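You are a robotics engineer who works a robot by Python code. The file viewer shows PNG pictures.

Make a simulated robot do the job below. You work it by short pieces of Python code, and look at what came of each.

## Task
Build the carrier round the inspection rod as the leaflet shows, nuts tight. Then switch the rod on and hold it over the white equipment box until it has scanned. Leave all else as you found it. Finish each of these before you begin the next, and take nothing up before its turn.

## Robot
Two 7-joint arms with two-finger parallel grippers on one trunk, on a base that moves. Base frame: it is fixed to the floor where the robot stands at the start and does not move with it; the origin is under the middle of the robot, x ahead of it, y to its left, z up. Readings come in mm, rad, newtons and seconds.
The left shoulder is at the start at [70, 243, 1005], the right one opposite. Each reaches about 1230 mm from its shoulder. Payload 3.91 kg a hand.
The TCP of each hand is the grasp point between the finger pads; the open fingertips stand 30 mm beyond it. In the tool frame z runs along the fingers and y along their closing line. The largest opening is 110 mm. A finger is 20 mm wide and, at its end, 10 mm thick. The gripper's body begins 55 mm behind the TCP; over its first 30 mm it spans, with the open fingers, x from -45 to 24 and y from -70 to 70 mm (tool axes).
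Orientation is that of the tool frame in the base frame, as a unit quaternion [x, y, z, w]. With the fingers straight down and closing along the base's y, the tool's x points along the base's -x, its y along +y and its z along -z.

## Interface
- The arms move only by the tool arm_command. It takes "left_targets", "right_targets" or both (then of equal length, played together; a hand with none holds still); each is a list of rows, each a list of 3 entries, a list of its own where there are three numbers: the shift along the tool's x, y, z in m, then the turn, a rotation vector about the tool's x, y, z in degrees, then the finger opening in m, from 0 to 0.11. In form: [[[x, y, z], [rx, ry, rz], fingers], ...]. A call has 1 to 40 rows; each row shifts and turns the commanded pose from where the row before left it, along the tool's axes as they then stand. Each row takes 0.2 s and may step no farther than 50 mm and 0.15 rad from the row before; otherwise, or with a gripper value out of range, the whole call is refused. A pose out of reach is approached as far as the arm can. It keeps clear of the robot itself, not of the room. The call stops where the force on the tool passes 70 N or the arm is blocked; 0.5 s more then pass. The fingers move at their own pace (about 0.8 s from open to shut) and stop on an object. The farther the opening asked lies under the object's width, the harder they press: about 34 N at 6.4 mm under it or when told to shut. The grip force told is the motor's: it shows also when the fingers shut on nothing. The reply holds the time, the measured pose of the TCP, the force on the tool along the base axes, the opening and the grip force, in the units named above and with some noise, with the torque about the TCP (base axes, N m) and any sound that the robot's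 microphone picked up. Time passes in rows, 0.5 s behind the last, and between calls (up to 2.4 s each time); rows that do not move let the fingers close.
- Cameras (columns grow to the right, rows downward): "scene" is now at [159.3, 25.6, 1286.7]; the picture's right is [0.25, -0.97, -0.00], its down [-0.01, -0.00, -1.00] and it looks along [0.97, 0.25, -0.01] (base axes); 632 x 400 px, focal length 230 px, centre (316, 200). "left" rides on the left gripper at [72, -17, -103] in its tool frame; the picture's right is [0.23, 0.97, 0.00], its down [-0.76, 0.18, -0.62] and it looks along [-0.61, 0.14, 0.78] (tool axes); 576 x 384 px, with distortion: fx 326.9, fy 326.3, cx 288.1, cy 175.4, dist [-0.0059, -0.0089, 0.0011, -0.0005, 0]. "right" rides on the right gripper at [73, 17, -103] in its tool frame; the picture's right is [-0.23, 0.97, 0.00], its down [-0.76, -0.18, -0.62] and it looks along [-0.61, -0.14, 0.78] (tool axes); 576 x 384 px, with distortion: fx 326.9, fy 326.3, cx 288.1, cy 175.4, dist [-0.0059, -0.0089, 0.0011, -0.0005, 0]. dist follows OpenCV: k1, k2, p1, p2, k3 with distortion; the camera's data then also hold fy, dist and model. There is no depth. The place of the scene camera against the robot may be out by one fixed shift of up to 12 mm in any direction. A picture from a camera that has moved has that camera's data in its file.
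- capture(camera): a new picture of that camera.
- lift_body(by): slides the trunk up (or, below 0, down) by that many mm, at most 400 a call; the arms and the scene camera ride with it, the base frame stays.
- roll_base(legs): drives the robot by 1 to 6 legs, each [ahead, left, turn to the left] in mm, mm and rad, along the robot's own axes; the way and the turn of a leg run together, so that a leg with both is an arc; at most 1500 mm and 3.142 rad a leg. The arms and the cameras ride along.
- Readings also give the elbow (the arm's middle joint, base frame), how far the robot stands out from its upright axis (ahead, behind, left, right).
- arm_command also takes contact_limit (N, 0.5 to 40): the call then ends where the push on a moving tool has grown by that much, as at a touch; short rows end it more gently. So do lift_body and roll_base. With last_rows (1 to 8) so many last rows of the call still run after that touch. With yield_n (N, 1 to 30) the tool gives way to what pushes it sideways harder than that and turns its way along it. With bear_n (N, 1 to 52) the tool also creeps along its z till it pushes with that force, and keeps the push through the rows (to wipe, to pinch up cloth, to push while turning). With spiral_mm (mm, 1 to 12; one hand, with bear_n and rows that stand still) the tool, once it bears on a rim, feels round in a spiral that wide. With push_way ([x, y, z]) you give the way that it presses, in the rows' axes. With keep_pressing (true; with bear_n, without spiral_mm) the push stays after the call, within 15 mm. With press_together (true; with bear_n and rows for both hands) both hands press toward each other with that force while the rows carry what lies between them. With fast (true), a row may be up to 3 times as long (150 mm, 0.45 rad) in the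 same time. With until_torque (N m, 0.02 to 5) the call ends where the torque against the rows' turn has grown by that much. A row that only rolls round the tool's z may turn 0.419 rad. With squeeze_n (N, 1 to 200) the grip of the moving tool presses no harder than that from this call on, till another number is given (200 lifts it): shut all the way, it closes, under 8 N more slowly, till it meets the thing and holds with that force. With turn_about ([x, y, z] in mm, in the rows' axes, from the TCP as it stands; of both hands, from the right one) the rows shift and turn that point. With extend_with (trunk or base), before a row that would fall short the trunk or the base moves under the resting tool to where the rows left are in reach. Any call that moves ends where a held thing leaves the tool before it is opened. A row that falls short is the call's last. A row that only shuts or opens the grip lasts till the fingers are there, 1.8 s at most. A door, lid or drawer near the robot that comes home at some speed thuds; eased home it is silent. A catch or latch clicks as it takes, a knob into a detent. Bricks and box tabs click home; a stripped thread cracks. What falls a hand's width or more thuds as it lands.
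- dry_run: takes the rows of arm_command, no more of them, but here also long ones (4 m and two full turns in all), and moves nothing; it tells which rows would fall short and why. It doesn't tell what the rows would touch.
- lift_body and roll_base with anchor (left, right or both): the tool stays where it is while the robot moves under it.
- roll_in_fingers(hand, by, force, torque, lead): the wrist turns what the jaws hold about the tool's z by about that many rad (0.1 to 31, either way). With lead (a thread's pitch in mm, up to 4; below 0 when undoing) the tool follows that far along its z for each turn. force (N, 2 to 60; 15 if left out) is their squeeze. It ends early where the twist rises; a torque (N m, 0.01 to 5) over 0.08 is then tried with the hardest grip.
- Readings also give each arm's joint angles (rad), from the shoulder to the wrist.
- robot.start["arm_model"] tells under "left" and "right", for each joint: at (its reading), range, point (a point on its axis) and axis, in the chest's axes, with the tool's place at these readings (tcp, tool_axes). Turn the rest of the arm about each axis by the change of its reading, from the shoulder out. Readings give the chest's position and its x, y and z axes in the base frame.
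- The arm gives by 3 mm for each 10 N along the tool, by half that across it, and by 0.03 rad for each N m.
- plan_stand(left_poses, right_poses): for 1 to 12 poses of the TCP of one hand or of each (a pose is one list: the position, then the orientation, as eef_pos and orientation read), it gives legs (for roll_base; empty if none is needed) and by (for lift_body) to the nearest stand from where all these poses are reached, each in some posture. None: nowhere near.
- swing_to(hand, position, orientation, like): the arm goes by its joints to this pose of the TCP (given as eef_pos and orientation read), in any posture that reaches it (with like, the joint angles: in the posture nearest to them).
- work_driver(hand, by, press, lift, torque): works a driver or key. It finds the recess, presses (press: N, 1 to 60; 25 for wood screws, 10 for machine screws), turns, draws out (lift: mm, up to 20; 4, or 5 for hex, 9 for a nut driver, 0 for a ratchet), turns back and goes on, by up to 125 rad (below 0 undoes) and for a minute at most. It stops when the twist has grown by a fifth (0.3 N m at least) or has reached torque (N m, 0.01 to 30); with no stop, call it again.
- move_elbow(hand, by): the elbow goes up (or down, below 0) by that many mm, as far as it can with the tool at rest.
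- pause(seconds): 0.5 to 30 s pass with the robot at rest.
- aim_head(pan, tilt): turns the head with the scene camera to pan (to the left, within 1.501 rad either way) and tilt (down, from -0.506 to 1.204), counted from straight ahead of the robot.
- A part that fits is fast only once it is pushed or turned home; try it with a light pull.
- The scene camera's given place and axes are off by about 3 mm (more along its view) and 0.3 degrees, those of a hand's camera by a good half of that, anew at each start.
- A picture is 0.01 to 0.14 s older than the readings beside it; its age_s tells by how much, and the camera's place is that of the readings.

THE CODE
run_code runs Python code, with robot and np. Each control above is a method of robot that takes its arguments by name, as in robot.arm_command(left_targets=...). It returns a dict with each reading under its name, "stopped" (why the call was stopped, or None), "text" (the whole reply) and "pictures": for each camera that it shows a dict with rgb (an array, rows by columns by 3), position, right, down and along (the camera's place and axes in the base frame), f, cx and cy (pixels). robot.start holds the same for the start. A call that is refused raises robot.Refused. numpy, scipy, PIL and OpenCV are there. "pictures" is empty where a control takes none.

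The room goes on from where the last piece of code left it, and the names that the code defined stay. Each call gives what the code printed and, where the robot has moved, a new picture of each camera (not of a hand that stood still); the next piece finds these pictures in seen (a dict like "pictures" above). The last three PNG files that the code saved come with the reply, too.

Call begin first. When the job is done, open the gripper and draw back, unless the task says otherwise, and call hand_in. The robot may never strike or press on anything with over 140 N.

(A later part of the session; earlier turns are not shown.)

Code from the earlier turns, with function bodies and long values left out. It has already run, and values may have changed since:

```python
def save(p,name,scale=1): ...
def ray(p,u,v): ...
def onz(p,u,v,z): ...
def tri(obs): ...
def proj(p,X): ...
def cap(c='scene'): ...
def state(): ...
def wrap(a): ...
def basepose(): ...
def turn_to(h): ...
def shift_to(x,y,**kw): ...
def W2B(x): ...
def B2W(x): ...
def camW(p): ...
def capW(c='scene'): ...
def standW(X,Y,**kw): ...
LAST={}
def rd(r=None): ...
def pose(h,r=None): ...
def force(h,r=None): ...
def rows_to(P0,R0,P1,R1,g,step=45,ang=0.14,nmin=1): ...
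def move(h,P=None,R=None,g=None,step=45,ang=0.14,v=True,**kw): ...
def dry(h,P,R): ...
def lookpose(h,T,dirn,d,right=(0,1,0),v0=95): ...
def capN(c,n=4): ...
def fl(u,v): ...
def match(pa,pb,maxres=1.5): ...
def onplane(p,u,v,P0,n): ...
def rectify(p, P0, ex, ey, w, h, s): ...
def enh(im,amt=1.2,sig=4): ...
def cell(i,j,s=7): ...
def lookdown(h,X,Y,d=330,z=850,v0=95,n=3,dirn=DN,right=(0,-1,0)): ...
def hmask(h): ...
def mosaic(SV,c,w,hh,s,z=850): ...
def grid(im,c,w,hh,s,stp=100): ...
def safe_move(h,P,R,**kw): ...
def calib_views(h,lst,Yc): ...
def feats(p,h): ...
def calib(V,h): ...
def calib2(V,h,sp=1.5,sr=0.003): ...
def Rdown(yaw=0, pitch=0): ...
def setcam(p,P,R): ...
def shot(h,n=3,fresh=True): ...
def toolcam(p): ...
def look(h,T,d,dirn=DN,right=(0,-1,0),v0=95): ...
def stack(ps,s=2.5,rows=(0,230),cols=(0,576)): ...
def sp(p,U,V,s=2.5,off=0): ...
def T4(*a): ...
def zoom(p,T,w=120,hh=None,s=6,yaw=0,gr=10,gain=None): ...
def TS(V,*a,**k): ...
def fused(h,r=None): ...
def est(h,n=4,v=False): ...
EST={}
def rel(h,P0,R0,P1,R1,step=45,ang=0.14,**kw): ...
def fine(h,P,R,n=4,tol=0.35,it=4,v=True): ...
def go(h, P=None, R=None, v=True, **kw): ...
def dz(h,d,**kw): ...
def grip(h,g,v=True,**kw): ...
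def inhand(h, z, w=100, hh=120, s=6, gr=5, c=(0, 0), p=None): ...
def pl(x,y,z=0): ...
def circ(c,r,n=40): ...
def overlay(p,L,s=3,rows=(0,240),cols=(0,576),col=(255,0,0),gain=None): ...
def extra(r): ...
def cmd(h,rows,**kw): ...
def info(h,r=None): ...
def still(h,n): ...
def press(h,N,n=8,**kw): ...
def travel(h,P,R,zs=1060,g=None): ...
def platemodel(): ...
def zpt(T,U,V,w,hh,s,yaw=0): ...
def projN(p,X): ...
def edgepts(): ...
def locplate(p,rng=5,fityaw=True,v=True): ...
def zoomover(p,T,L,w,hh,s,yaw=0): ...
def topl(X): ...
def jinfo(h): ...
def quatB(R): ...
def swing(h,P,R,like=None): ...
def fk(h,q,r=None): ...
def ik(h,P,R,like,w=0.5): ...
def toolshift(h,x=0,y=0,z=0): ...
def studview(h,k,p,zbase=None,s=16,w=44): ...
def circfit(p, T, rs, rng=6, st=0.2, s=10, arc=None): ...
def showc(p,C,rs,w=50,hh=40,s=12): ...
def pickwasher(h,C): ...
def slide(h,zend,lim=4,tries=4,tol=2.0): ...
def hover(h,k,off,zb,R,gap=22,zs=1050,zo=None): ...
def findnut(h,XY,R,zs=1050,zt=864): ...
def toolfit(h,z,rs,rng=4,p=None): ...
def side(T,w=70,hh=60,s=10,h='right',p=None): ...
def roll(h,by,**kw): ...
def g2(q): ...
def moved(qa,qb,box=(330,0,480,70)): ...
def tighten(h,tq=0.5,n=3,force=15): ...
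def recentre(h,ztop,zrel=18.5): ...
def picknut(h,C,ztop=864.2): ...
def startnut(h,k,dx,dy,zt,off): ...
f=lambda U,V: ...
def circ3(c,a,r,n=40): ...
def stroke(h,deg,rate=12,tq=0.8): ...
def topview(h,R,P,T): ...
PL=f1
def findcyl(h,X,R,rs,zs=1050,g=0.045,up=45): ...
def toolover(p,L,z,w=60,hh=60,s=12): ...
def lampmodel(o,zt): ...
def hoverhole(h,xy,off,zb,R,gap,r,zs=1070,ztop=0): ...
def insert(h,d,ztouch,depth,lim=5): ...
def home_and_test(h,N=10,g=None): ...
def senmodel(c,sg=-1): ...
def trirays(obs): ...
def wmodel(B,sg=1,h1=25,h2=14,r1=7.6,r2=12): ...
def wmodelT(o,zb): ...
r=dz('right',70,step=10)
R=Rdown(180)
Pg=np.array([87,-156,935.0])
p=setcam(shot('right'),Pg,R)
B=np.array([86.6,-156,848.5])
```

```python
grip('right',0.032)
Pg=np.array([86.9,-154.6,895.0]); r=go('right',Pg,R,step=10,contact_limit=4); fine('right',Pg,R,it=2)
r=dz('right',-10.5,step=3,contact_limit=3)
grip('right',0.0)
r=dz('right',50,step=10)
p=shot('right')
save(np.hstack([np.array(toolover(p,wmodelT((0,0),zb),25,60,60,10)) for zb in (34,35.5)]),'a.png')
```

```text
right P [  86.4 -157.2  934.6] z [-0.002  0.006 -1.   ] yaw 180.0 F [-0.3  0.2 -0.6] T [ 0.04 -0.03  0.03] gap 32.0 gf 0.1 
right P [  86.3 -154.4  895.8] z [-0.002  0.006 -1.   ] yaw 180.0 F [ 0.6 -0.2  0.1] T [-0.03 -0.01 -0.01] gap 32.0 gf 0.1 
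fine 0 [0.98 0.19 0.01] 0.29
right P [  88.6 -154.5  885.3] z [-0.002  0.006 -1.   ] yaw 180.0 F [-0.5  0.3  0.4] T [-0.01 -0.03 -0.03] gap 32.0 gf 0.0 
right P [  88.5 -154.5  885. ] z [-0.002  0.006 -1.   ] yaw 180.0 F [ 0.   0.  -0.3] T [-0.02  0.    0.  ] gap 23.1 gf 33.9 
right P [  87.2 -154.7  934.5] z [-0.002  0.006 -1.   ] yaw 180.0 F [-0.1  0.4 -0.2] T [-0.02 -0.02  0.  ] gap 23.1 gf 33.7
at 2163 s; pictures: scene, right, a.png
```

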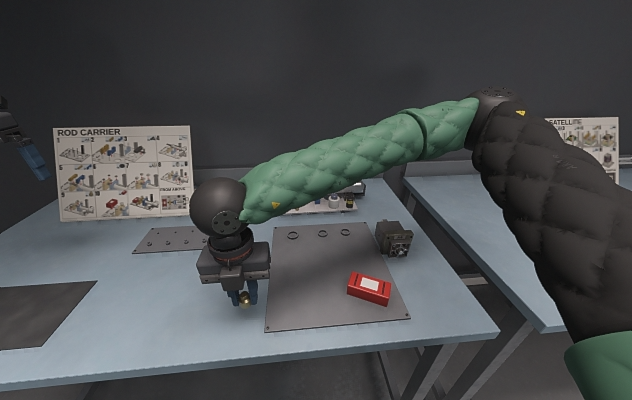

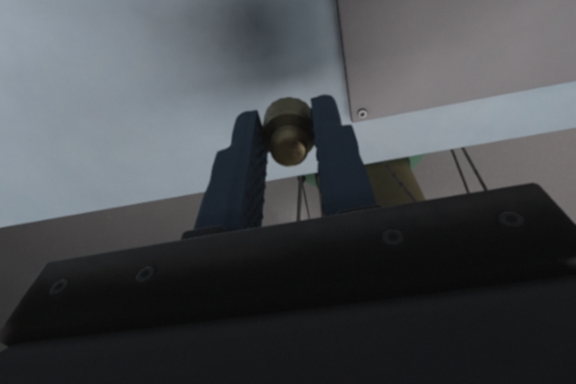

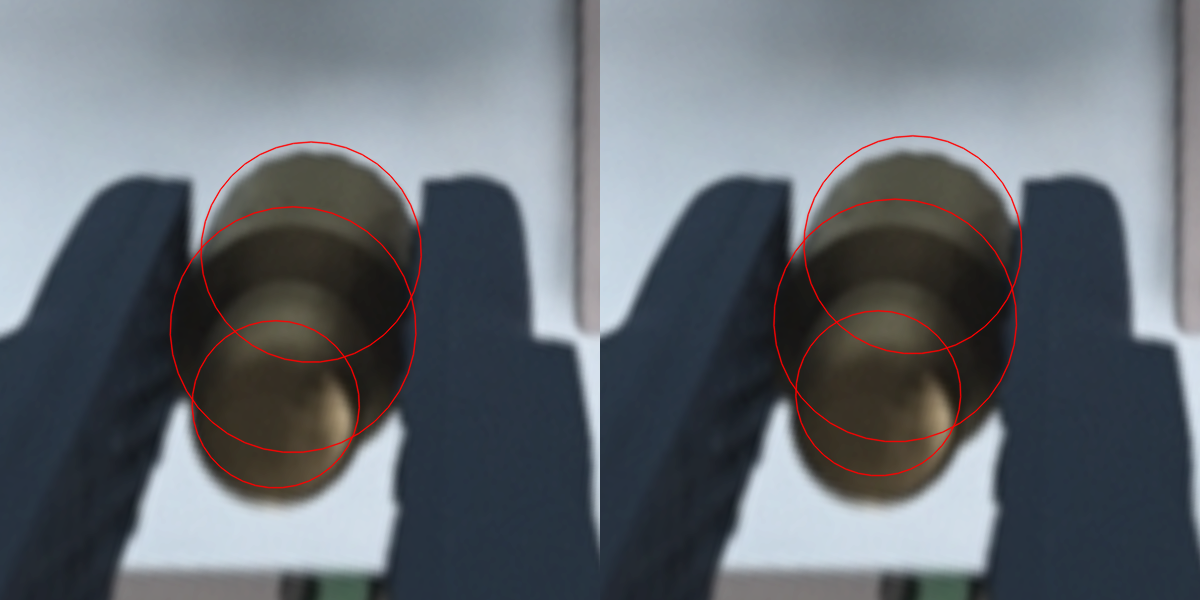

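```python
d,im,p=hoverhole('right',(-73,59.9),(-1.5,0),34.5,Rdown(180),48,6,zs=1040,ztop=10)
T=pl(-73,59.9,10)
C,sc=circfit(p,T,[(5.7,-1)],rng=4,st=0.1);print(C-T,sc)
C2,sc=circfit(p,T,[(6.8,1)],rng=4,st=0.1);print(C2-T,sc)
save(np.hstack([np.array(zoomover(p,T,[circ(C,5.7),circ(C-[0,0,10],7)],50,50,14,0)),np.array(zoomover(p,T,[circ(C2,6.8)],50,50,14,0))]),'a.png'); info('right')
```

```text
fine 1 [-0.24 -0.57 -0.  ] 0.21
right [ 1.74  0.46 -1.7   1.58 -1.43  1.52  1.11] elbow [ 193. -702. 1171.]
hole [ 3.9 -4.8  0. ] 0.2972442413791062
[-0.3  1.8  0. ] 0.4480290767689996
[-0.4  1.7  0. ] 0.41870282449516
right P [ 457.9 -268.6  956.2] z [ 0.005 -0.003 -1.   ] yaw 179.7 F [ 0.2  0.4 -0.2] T [-0.   -0.01  0.02] gap 23.1 gf 33.6
at 2176 s; pictures: scene, right, a.png
```

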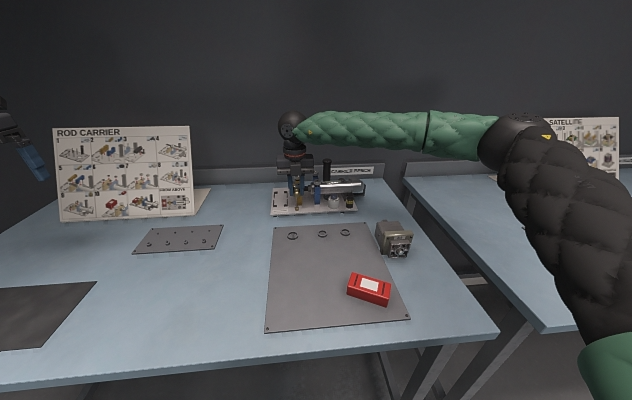

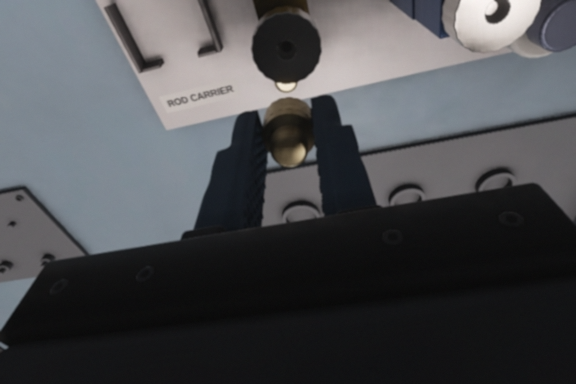

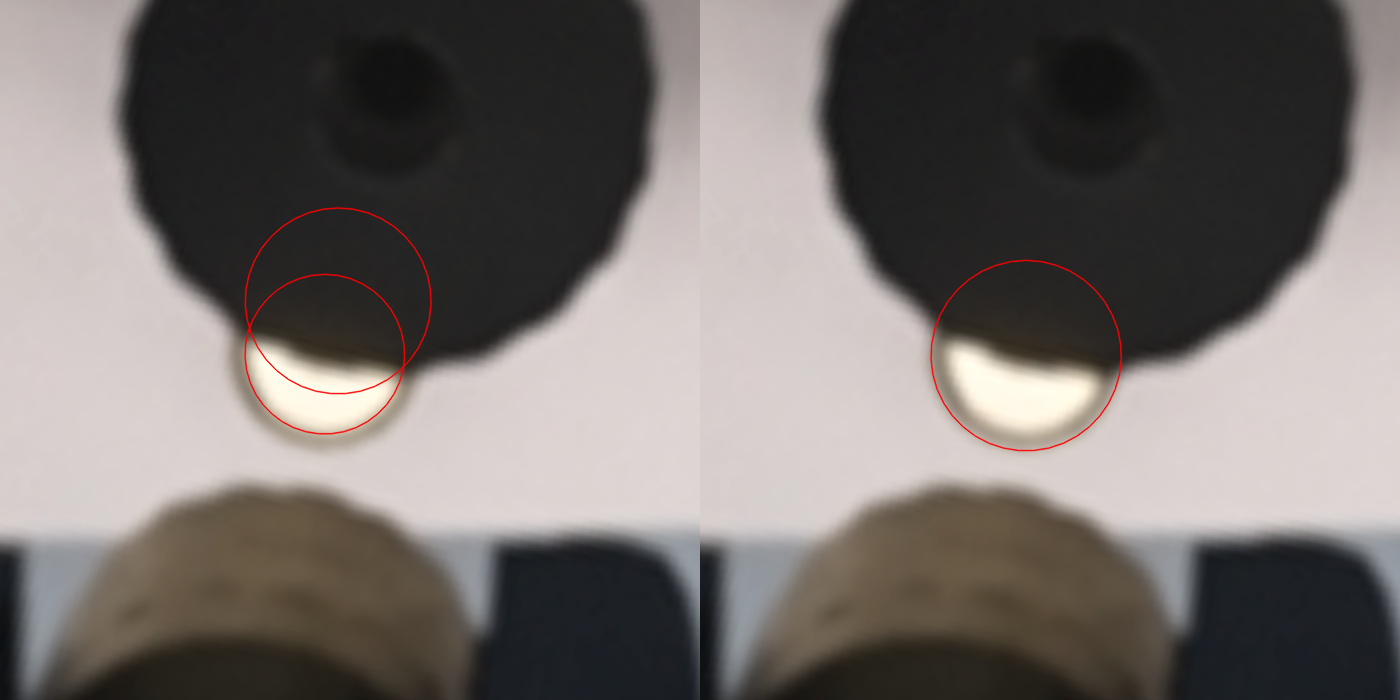

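```python
ok=insert('right',C-T,908.5,9); print(ok, EST['right'][0])
if ok and EST['right'][0][2]<901.5:
    r=press('right',15,n=10); rd(); extra(LAST['r']); info('right')
```

```text
right P [ 459.5 -267.6  912. ] z [ 0.005 -0.003 -1.   ] yaw 179.7 F [-0.3  0.7 -0.7] T [ 0.01  0.02 -0.01] gap 23.1 gf 34.1 
fine 1 [0.44 1.56 0.5 ] 0.2
   >> heard: snap
right P [ 458.8 -267.7  897.9] z [-0.001  0.002 -1.   ] yaw 180.0 F [ 2.4 -1.8  1.9] T [-0.02  0.03 -0.01] gap 23.1 gf 34.2 
depth 11.0
True [ 458.737 -266.633  897.5  ]
right P [ 458.7 -267.7  897.9] z [ 0.002  0.001 -1.   ] yaw 179.8 F [ 1.5 -4.6 15.3] T [-0.13 -0.02 -0.02] gap 23.1 gf 34.2 
right P [ 458.7 -267.7  897.9] z [ 0.002  0.001 -1.   ] yaw 179.8 F [ 0.5 -4.4 14.5] T [-0.16 -0.05 -0.04] gap 23.1 gf 33.9
at 2192 s; pictures: scene, right
```

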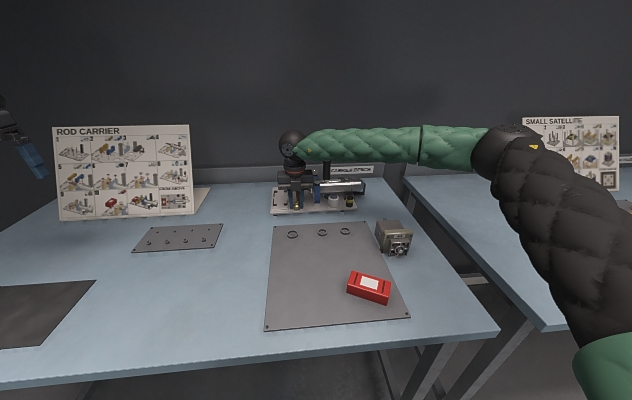

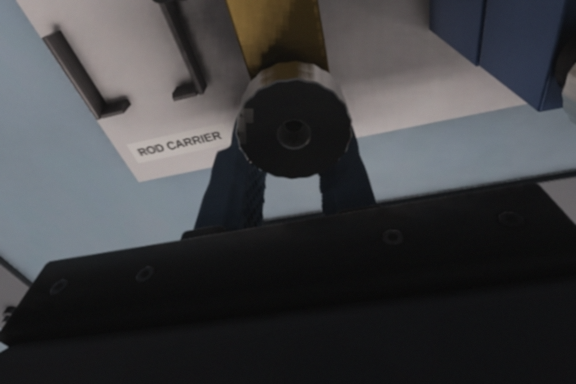

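```python
r=cmd('right',[[[0,0,-0.003],[0,0,0],0.0]]); info('right')
grip('right',0.030)
EST['right']=fused('right')
r=dz('right',70,step=10,contact_limit=4)
R=Rdown(180)
BR=[]
for dx,dy in [(-20,0),(-45,45),(0,-20)]:
    Pg=pl(dx,117+dy,0);Pg[2]=990
    travel('right',Pg,R,zs=1000,g=0.11); fine('right',Pg,R,it=2)
    BR.append(setcam(shot('right'),Pg,R))
save(np.hstack([np.array(zoom(q,pl(0,117,8),70,120,8,PL['yaw'])) for q in BR]),'a.png')
```

```text
right P [ 458.7 -267.7  897.9] z [ 0.     0.003 -1.   ] yaw 179.8 F [-1.5 -4.9  8.2] T [-0.18  0.07 -0.03] gap 23.1 gf 34.3 
right P [ 458.5 -267.8  898.3] z [-0.002 -0.004 -1.   ] yaw 179.8 F [ 0.1 -0.2 -0.2] T [ 0.04 -0.03  0.  ] gap 29.8 gf 0.1 
right P [ 459.3 -267.1  964.6] z [-0.002 -0.004 -1.   ] yaw 179.8 F [-0.  -0.2  0.5] T [ 0.02  0.01 -0.02] gap 29.8 gf 0.1 
fine 1 [ 1.27 -0.18 -0.62] 0.36
fine 0 [ 0.63 -0.92 -0.39] 0.22
fine 1 [ 0.56 -0.3   0.81] 0.41
at 2224 s; pictures: scene, right, a.png
```

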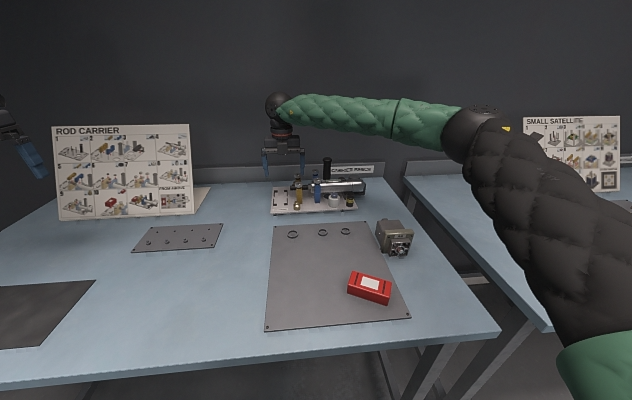

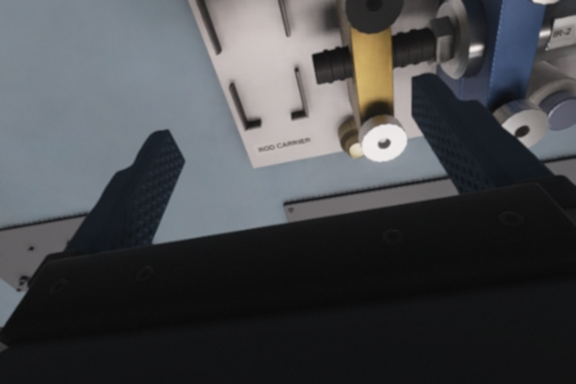

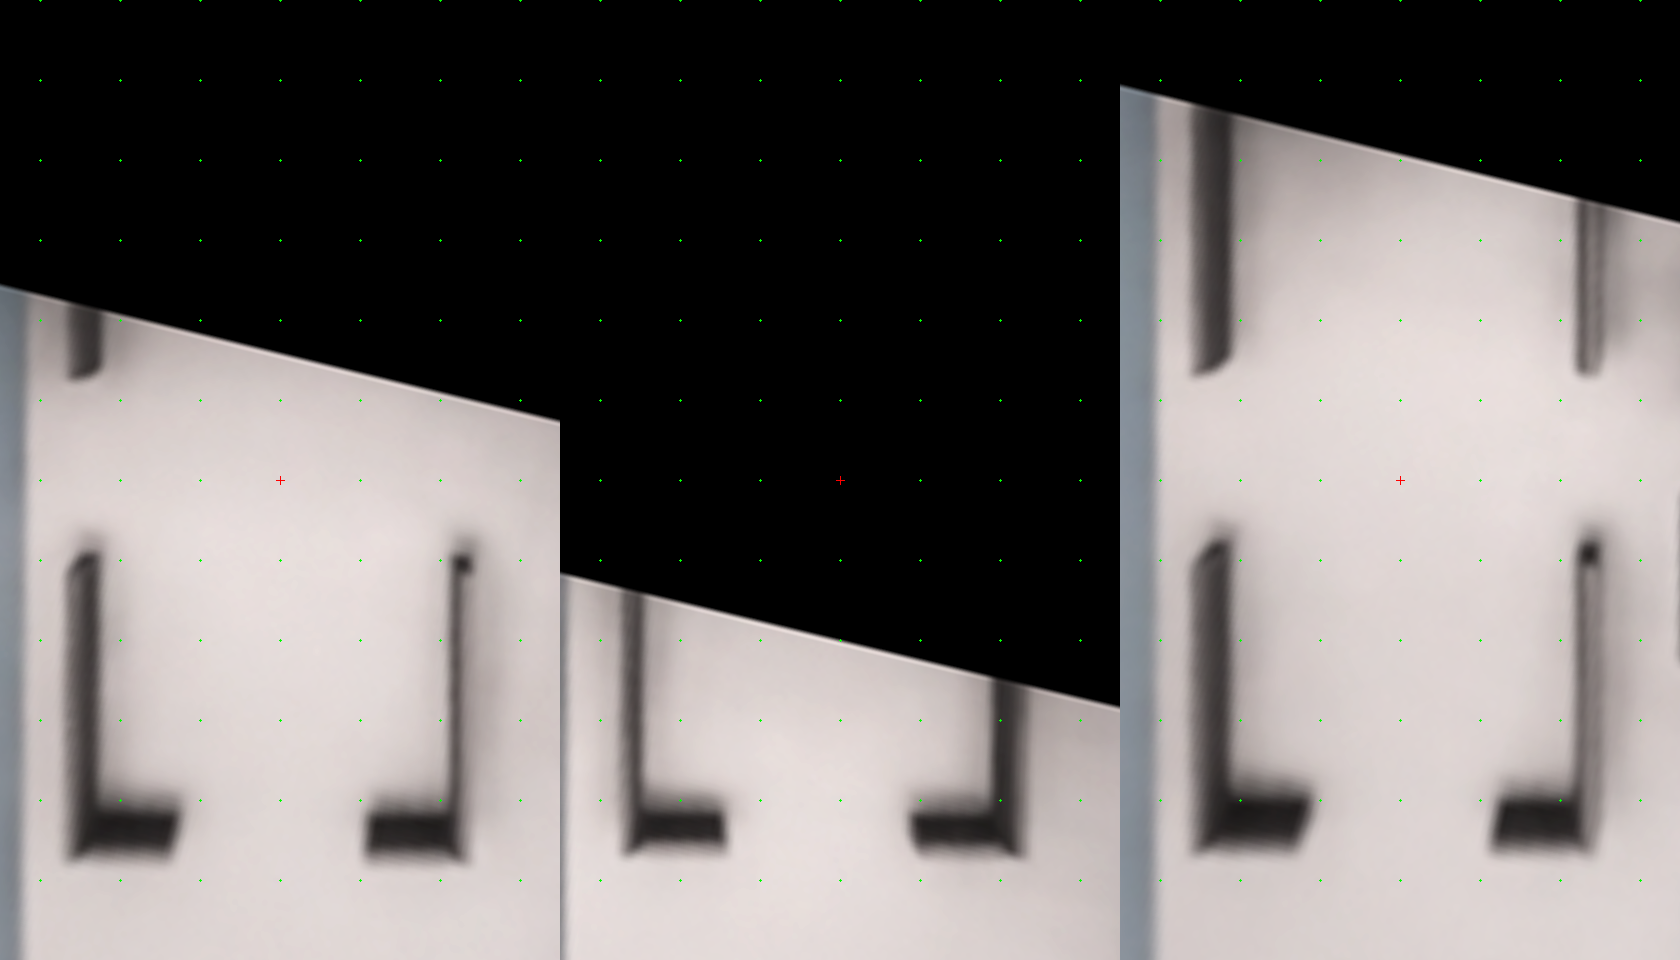

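```python
R=Rdown(152.5)
BV2=[]
for dx,dy in [(5,0),(30,-40),(25,40)]:
    Pg=np.array([116+dx,-419+dy,990.])
    travel('right',Pg,R,zs=1040 if not BV2 else 990,g=0.11); fine('right',Pg,R,it=2); jinfo('right')
    BV2.append(setcam(shot('right'),Pg,R))
save(np.hstack([np.array(zoom(q,np.array([116.3,-418.8,891.7]),70,110,8,62.5)) for q in BV2]),'a.png')
```

```text
fine 1 [ 0.9 -0.7  0.4] 0.07
right [ 1.91  0.96 -1.7   2.44 -1.34  1.52  1.94] elbow [  20. -915. 1200.]
fine 1 [ 0.55 -0.36 -0.11] 0.1
right [ 1.9   1.03 -1.71  2.4  -1.36  1.55  1.83] elbow [ -10. -937. 1185.]
fine 1 [-0.58 -0.1   0.5 ] 0.22
right [ 1.89  0.86 -1.69  2.38 -1.35  1.5   1.99] elbow [  62. -877. 1206.]
at 2254 s; pictures: scene, right, a.png
```

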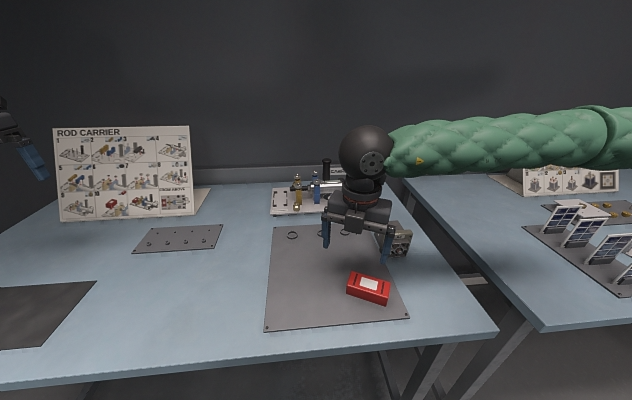

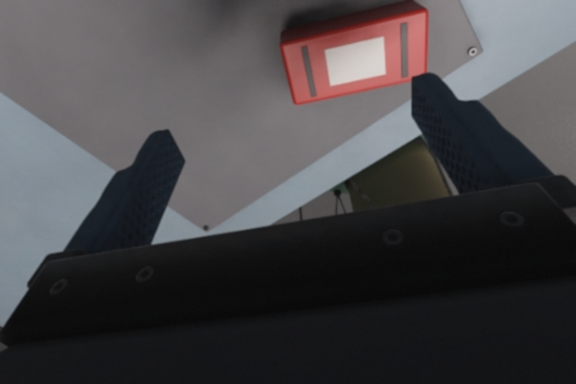

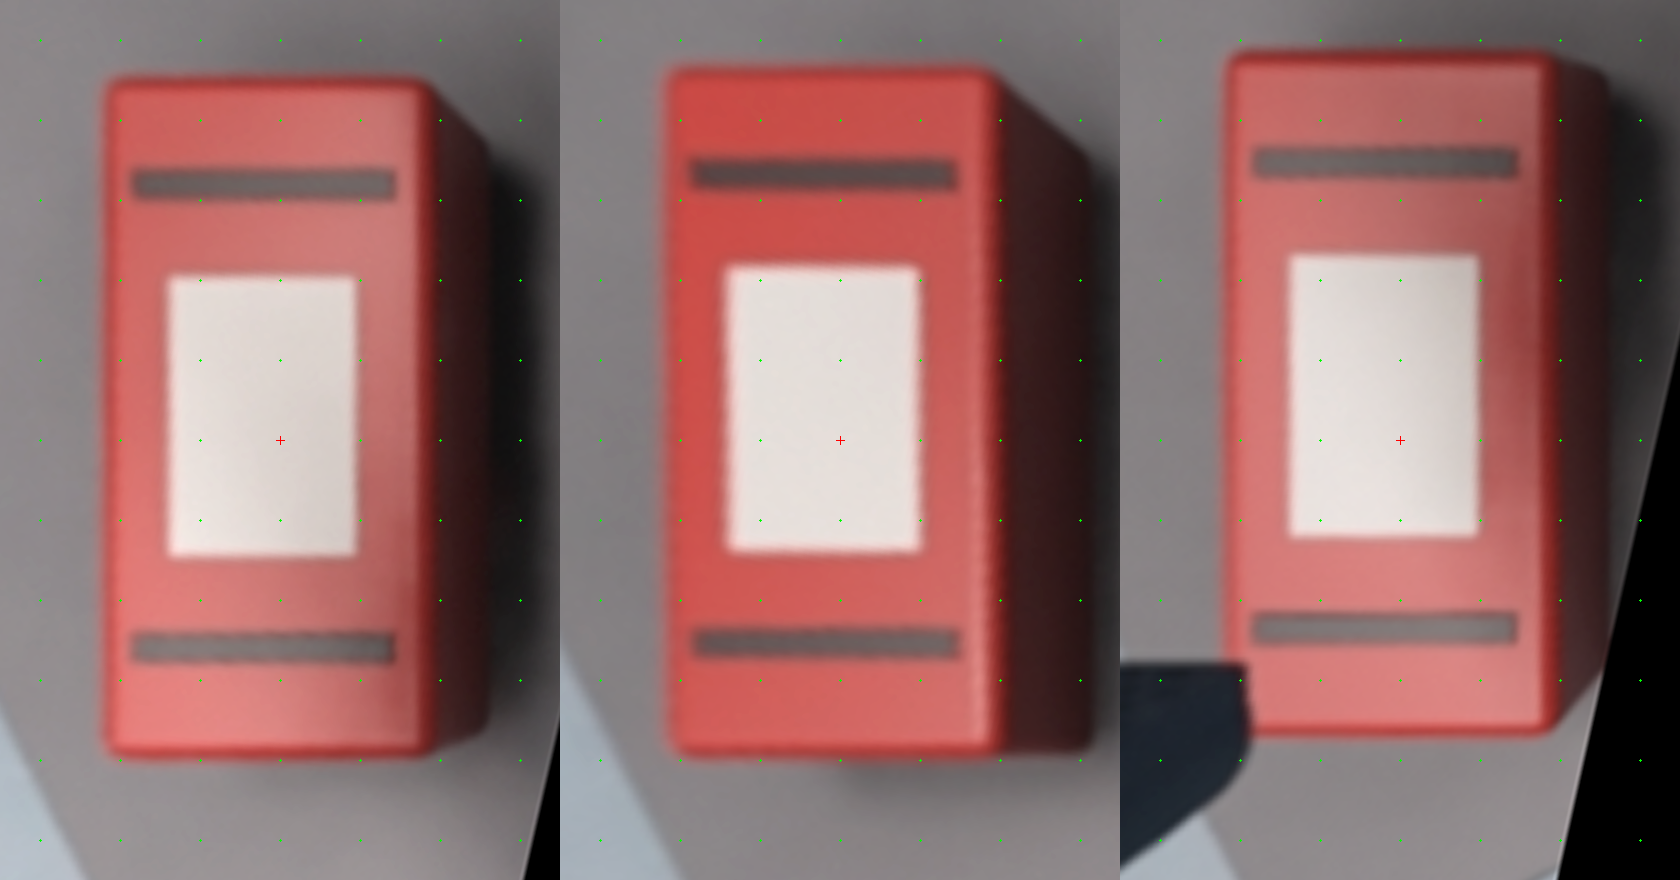

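```python
R=Rdown(152.5)
go('right',[116,-414.2,950],R,v=False)
Pg=np.array([116,-414.2,925.0]); r=go('right',Pg,R,step=10,contact_limit=4); fine('right',Pg,R,it=2)
r=dz('right',-23.5,step=4,contact_limit=3)
grip('right',0.0)
r=dz('right',70,step=10)
p=shot('right')
def boxT(o,zt,zb,a=21,b=43):
    L=[]
    for z in (zt,zb):
        c=[(o[0]-a,o[1]-b),(o[0]+a,o[1]-b),(o[0]+a,o[1]+b),(o[0]-a,o[1]+b),(o[0]-a,o[1]-b)]
        L.append([np.array([c[i][0]+(c[i+1][0]-c[i][0])*t,c[i][1]+(c[i+1][1]-c[i][1])*t,z]) for i in range(4) for t in np.linspace(0,1,10)])
    return L
save(toolover(p,boxT((0,0),11,44.5),25,130,100,10),'a.png')
rd(); info('right'); print(LAST['r']['right_mean force'])
```

```text
right P [ 115.5 -415.5  925.8] z [ 0.004  0.    -1.   ] yaw 152.4 F [-0.2  0.6 -0.1] T [0.01 0.01 0.03] gap 110.0 gf 0.0 
fine 0 [-0.25  0.13 -0.45] 0.28
right P [ 115.2 -415.4  900.4] z [ 0.004  0.    -1.   ] yaw 152.4 F [ 0.4 -0.7 -0.7] T [ 0.03 -0.01 -0.03] gap 110.0 gf 0.0 
right P [ 115.5 -415.5  900.5] z [ 0.003 -0.001 -1.   ] yaw 152.4 F [-0.3  0.5  1.4] T [ 0.01 -0.    0.04] gap 89.4 gf 34.3 
right P [ 114.7 -416.1  970.1] z [ 0.003 -0.001 -1.   ] yaw 152.4 F [ 0.  -0.6 -1.8] T [-0.03 -0.02  0.  ] gap 89.4 gf 33.6 
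right P [ 114.7 -416.   970.3] z [ 0.003 -0.001 -1.   ] yaw 152.4 F [-0.1  0.5 -2.3] T [0.   0.   0.01] gap 89.4 gf 34.1 
[-0.06, -0.23, -1.9]
at 2266 s; pictures: scene, right, a.png
```

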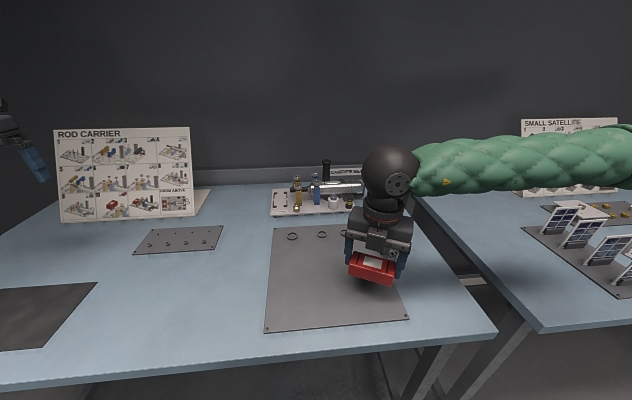

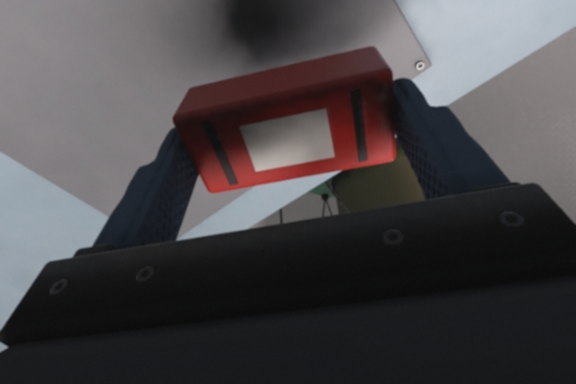

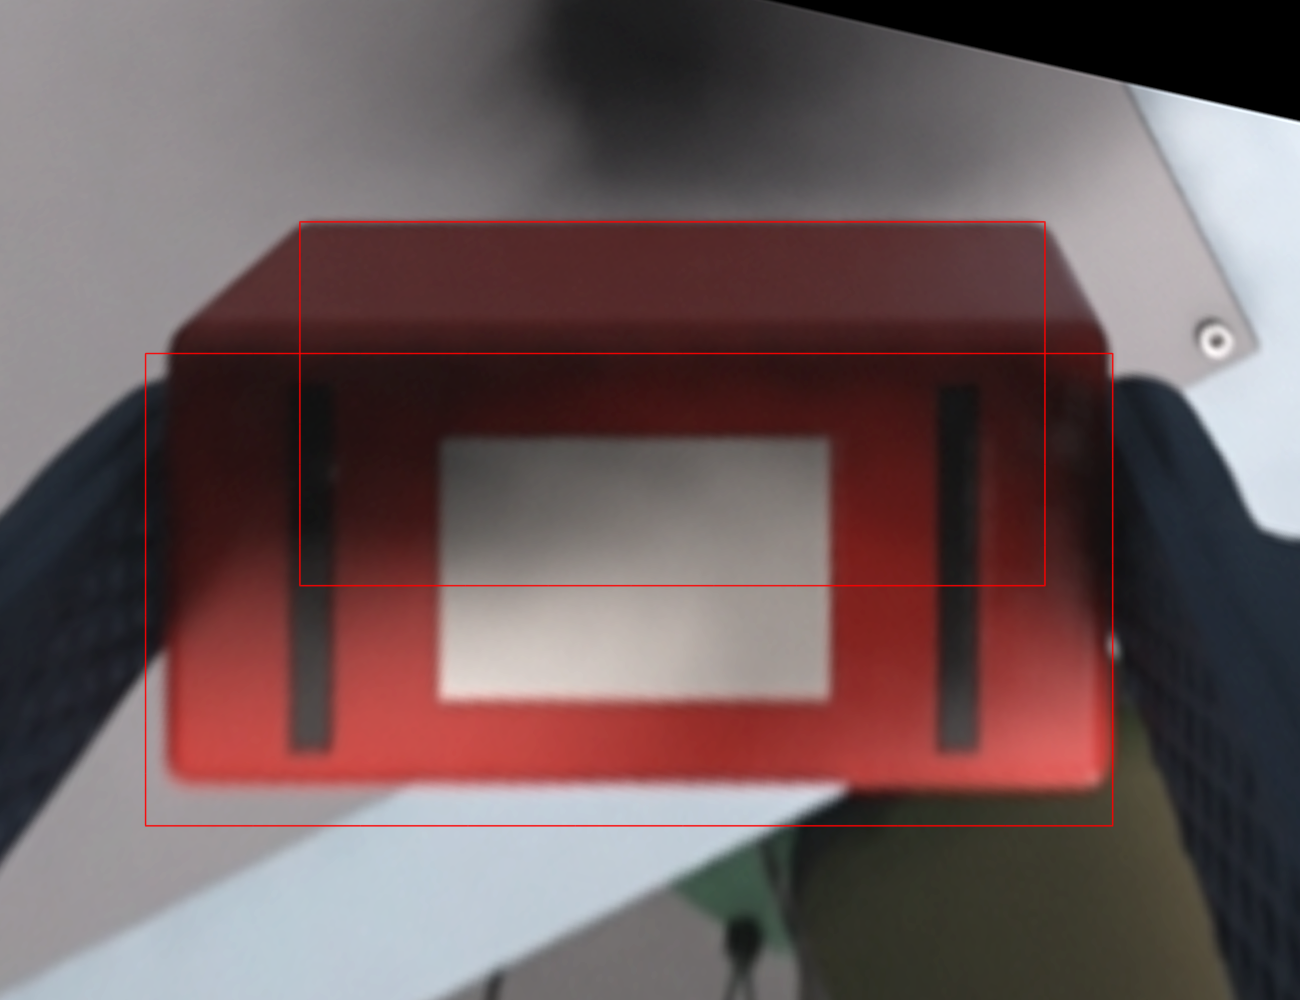

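```python
ims=[toolover(p,boxT(o,zt,zb,a,45),25,110,70,8) for o,zt,zb,a in [((0,0),19,49,22),((0,0),18,51,22),((-1,0),19,51,22),((1,0),19,47,22)]]
ims=[np.array(i) for i in ims]
save(np.vstack([np.hstack(ims[:2]),np.hstack(ims[2:])]),'a.png')
```

```text
at 2266 s; pictures: a.png
```

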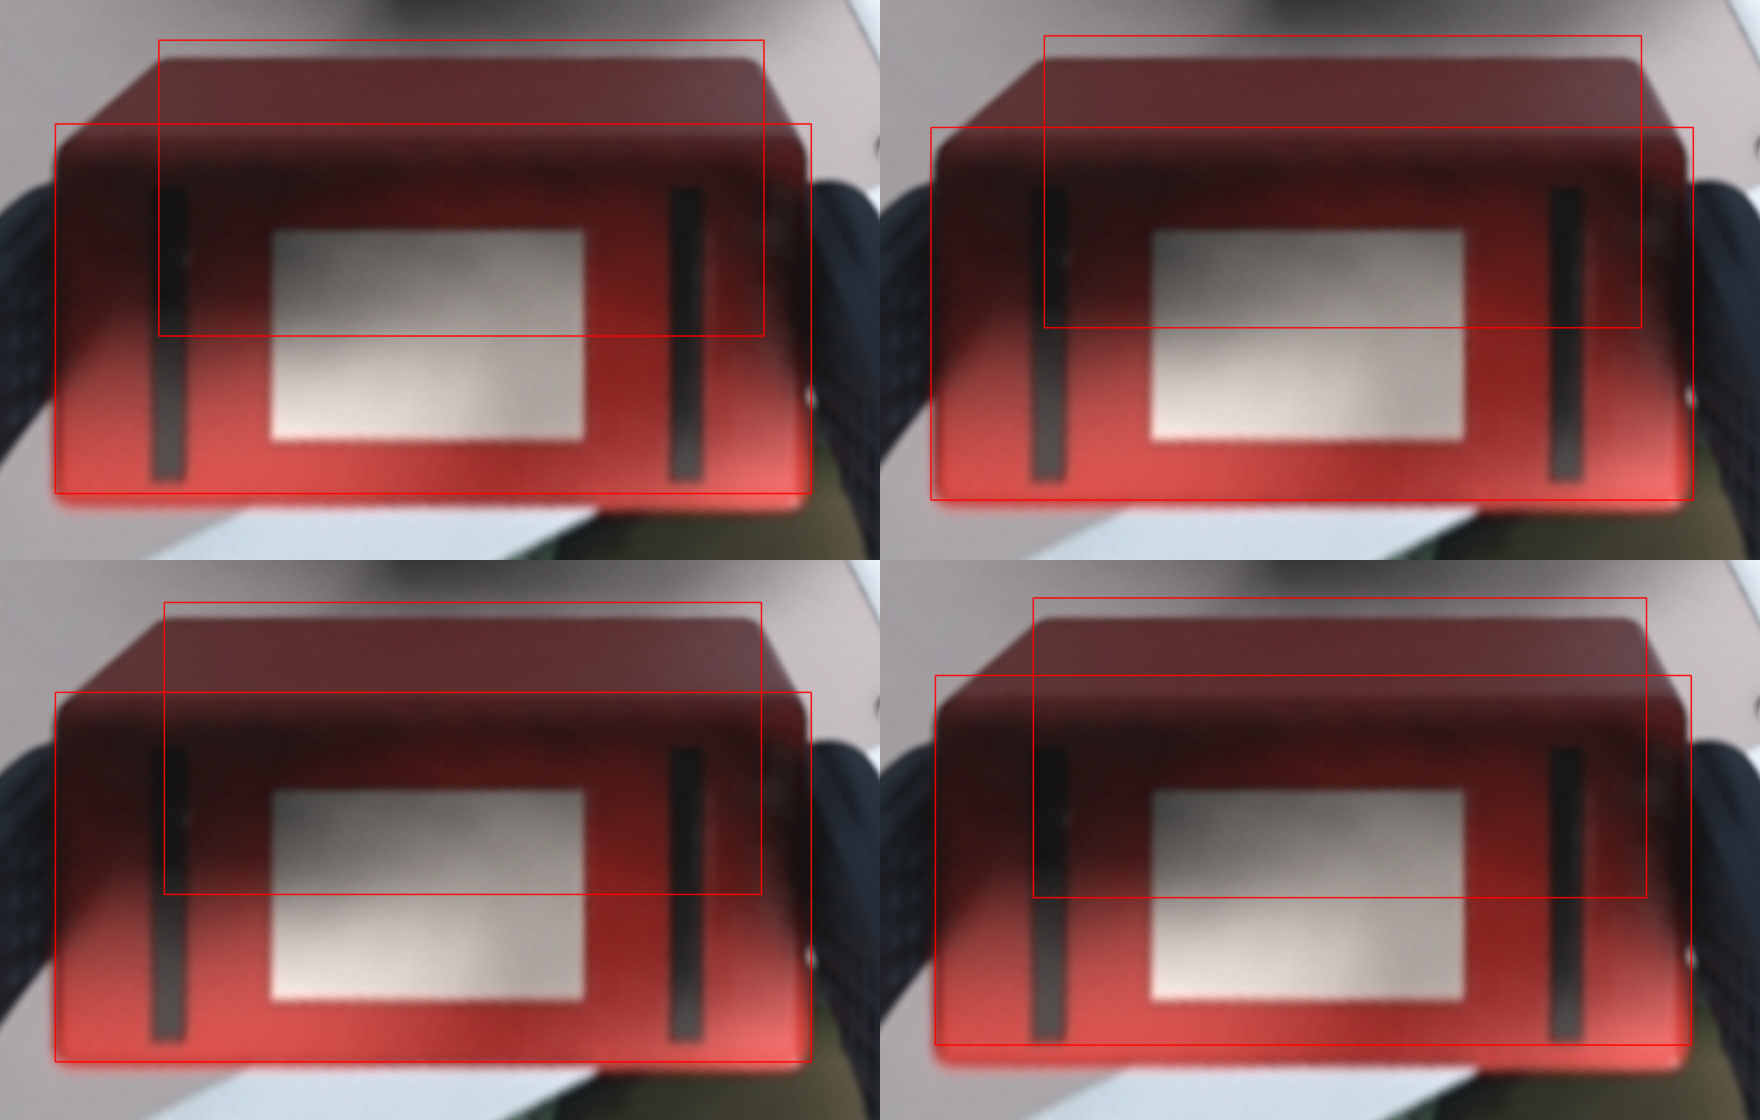

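```python
def brk(c=(0.5,118.2),h=9,a=47.6,b=24.8):
    L=[]
    for sx in(1,-1):
        for sy in(1,-1):
            pts=[(12,b),(a,b),(a,12)]
            for z in (h,):
                P_=[pl(c[0]+sx*x,c[1]+sy*y,z) for x,y in pts]
                L.append([P_[i]+(P_[i+1]-P_[i])*t for i in range(2) for t in np.linspace(0,1,6)])
    return L
go('right',[116,-414,1050],v=False)
go('right',[300,-300,1050],Rdown(210),v=False); jinfo('right')
Rb=Rdown(270.6); offb=np.array([-2.5,0,0])
T=pl(0.5,118.2,0); Pg=T+[0,0,49+55]-Rb@offb
travel('right',Pg,Rb,zs=1050); fine('right',Pg,Rb); jinfo('right')
p=setcam(shot('right'),Pg,Rb)
save(zoomover(p,T+[0,0,9],brk(),130,80,12,90.6),'a.png')
save(np.hstack([np.array(zoomover(q,pl(0,117,9),brk(),70,120,8,PL['yaw'])) for q in BR]),'b.png')
```

```text
right [ 1.84  0.62 -1.58  1.96 -1.32  1.61  0.81] elbow [ 141. -781. 1211.]
fine 3 [-0.29  0.63 -0.36] 0.34
right [ 1.68  0.29 -1.6   1.31 -1.48  1.6  -0.57] elbow [ 224. -614. 1146.]
at 2287 s; pictures: scene, right, a.png, b.png
```

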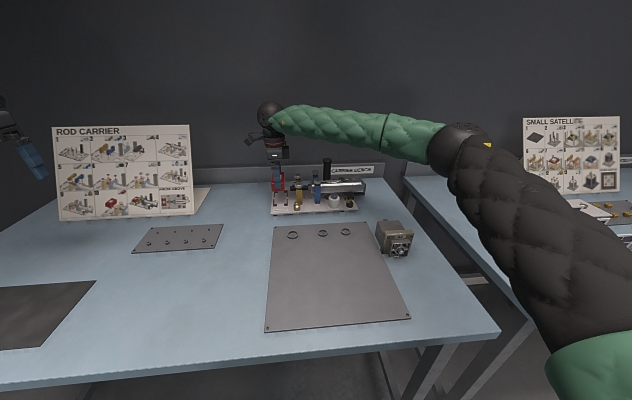

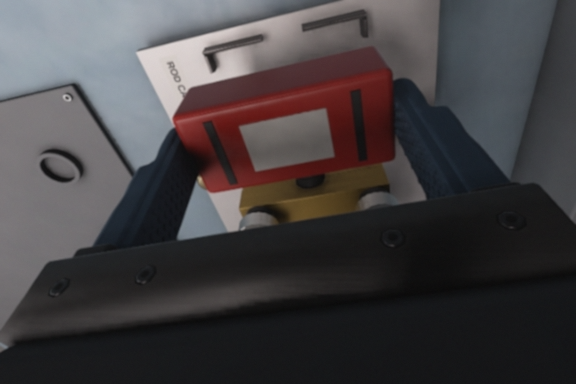

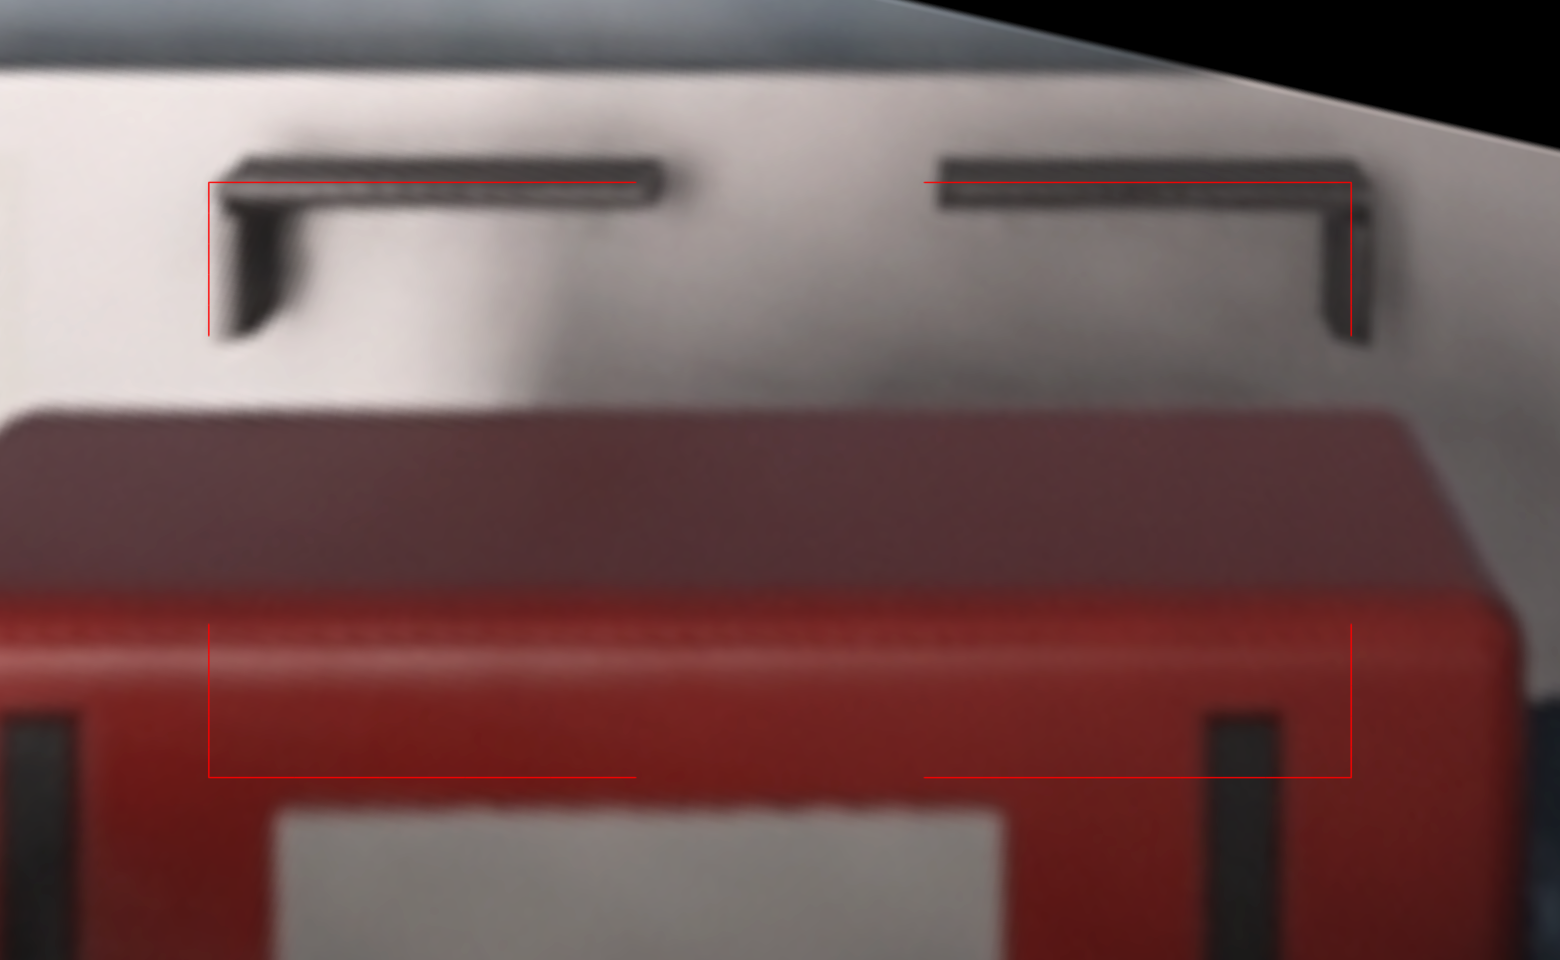

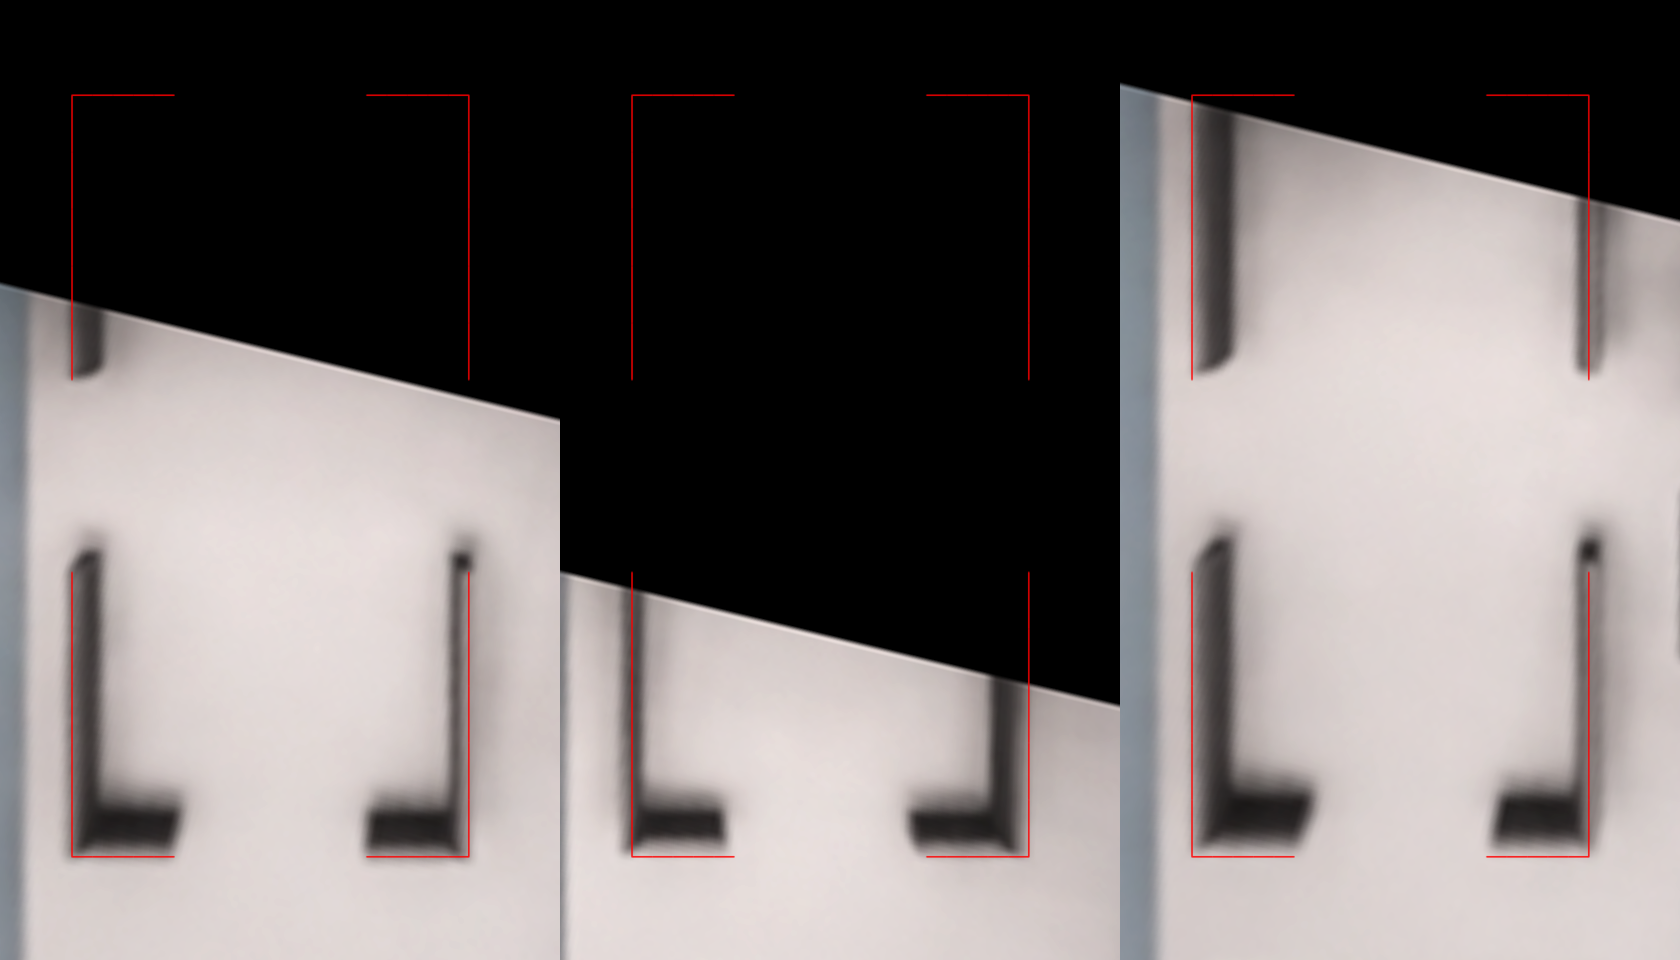

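```python
ok=insert('right',np.array([1.45,0,0]),923,9); print(ok, EST['right'][0])
```

```text
right P [ 532.2 -207.2  927.7] z [ 0.001 -0.008 -1.   ] yaw -89.3 F [-0.9  0.7 -1.8] T [-0.01  0.    0.02] gap 89.4 gf 33.8 
fine 1 [ 0.22 -0.15  0.72] 0.13
   >> stopped in row 10 (right hand): the force on the tool changed by as much as was asked; the commanded pose now lies on the row's line, as far along as the tool got
right P [ 532.3 -208.   916.5] z [ 0.     0.002 -1.   ] yaw -89.5 F [-0.4 -0.5 -0.7] T [ 0.01 -0.01 -0.02] gap 89.4 gf 33.8 STOP
depth 5.070895076909437
True [ 532.266 -207.717  917.929]
at 2299 s; pictures: scene, right
```

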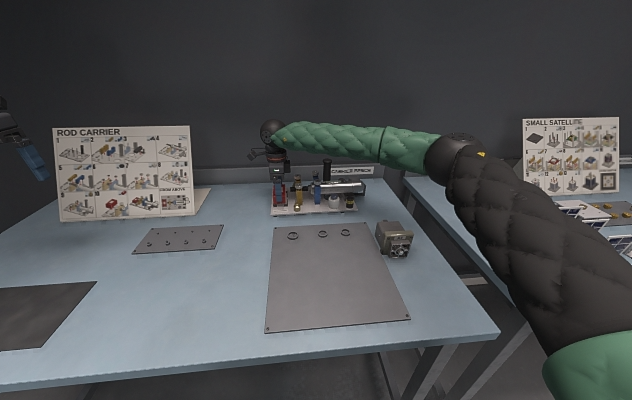

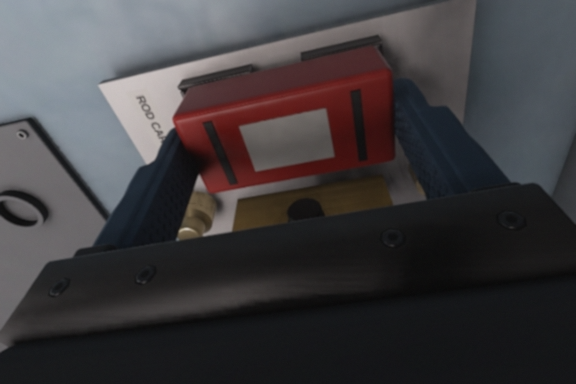

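```python
p=shot('right'); info('right')
im=toolover(p,[],45,130,70,13)
q=toolcam(p);F=np.diag([1.,-1,-1]);w_=dict(q)
for k in('position','right','down','along'): w_[k]=F@q[k]
save(zoomover(w_,np.array([15,0,-45]),[],130,50,13),'a.png')
```

```text
right P [ 532.2 -208.1  916.5] z [ 0.     0.004 -1.   ] yaw -89.4 F [-0.4 -1.  -0.5] T [ 0.    0.   -0.02] gap 89.4 gf 34.5
at 2300 s; pictures: scene, a.png
```

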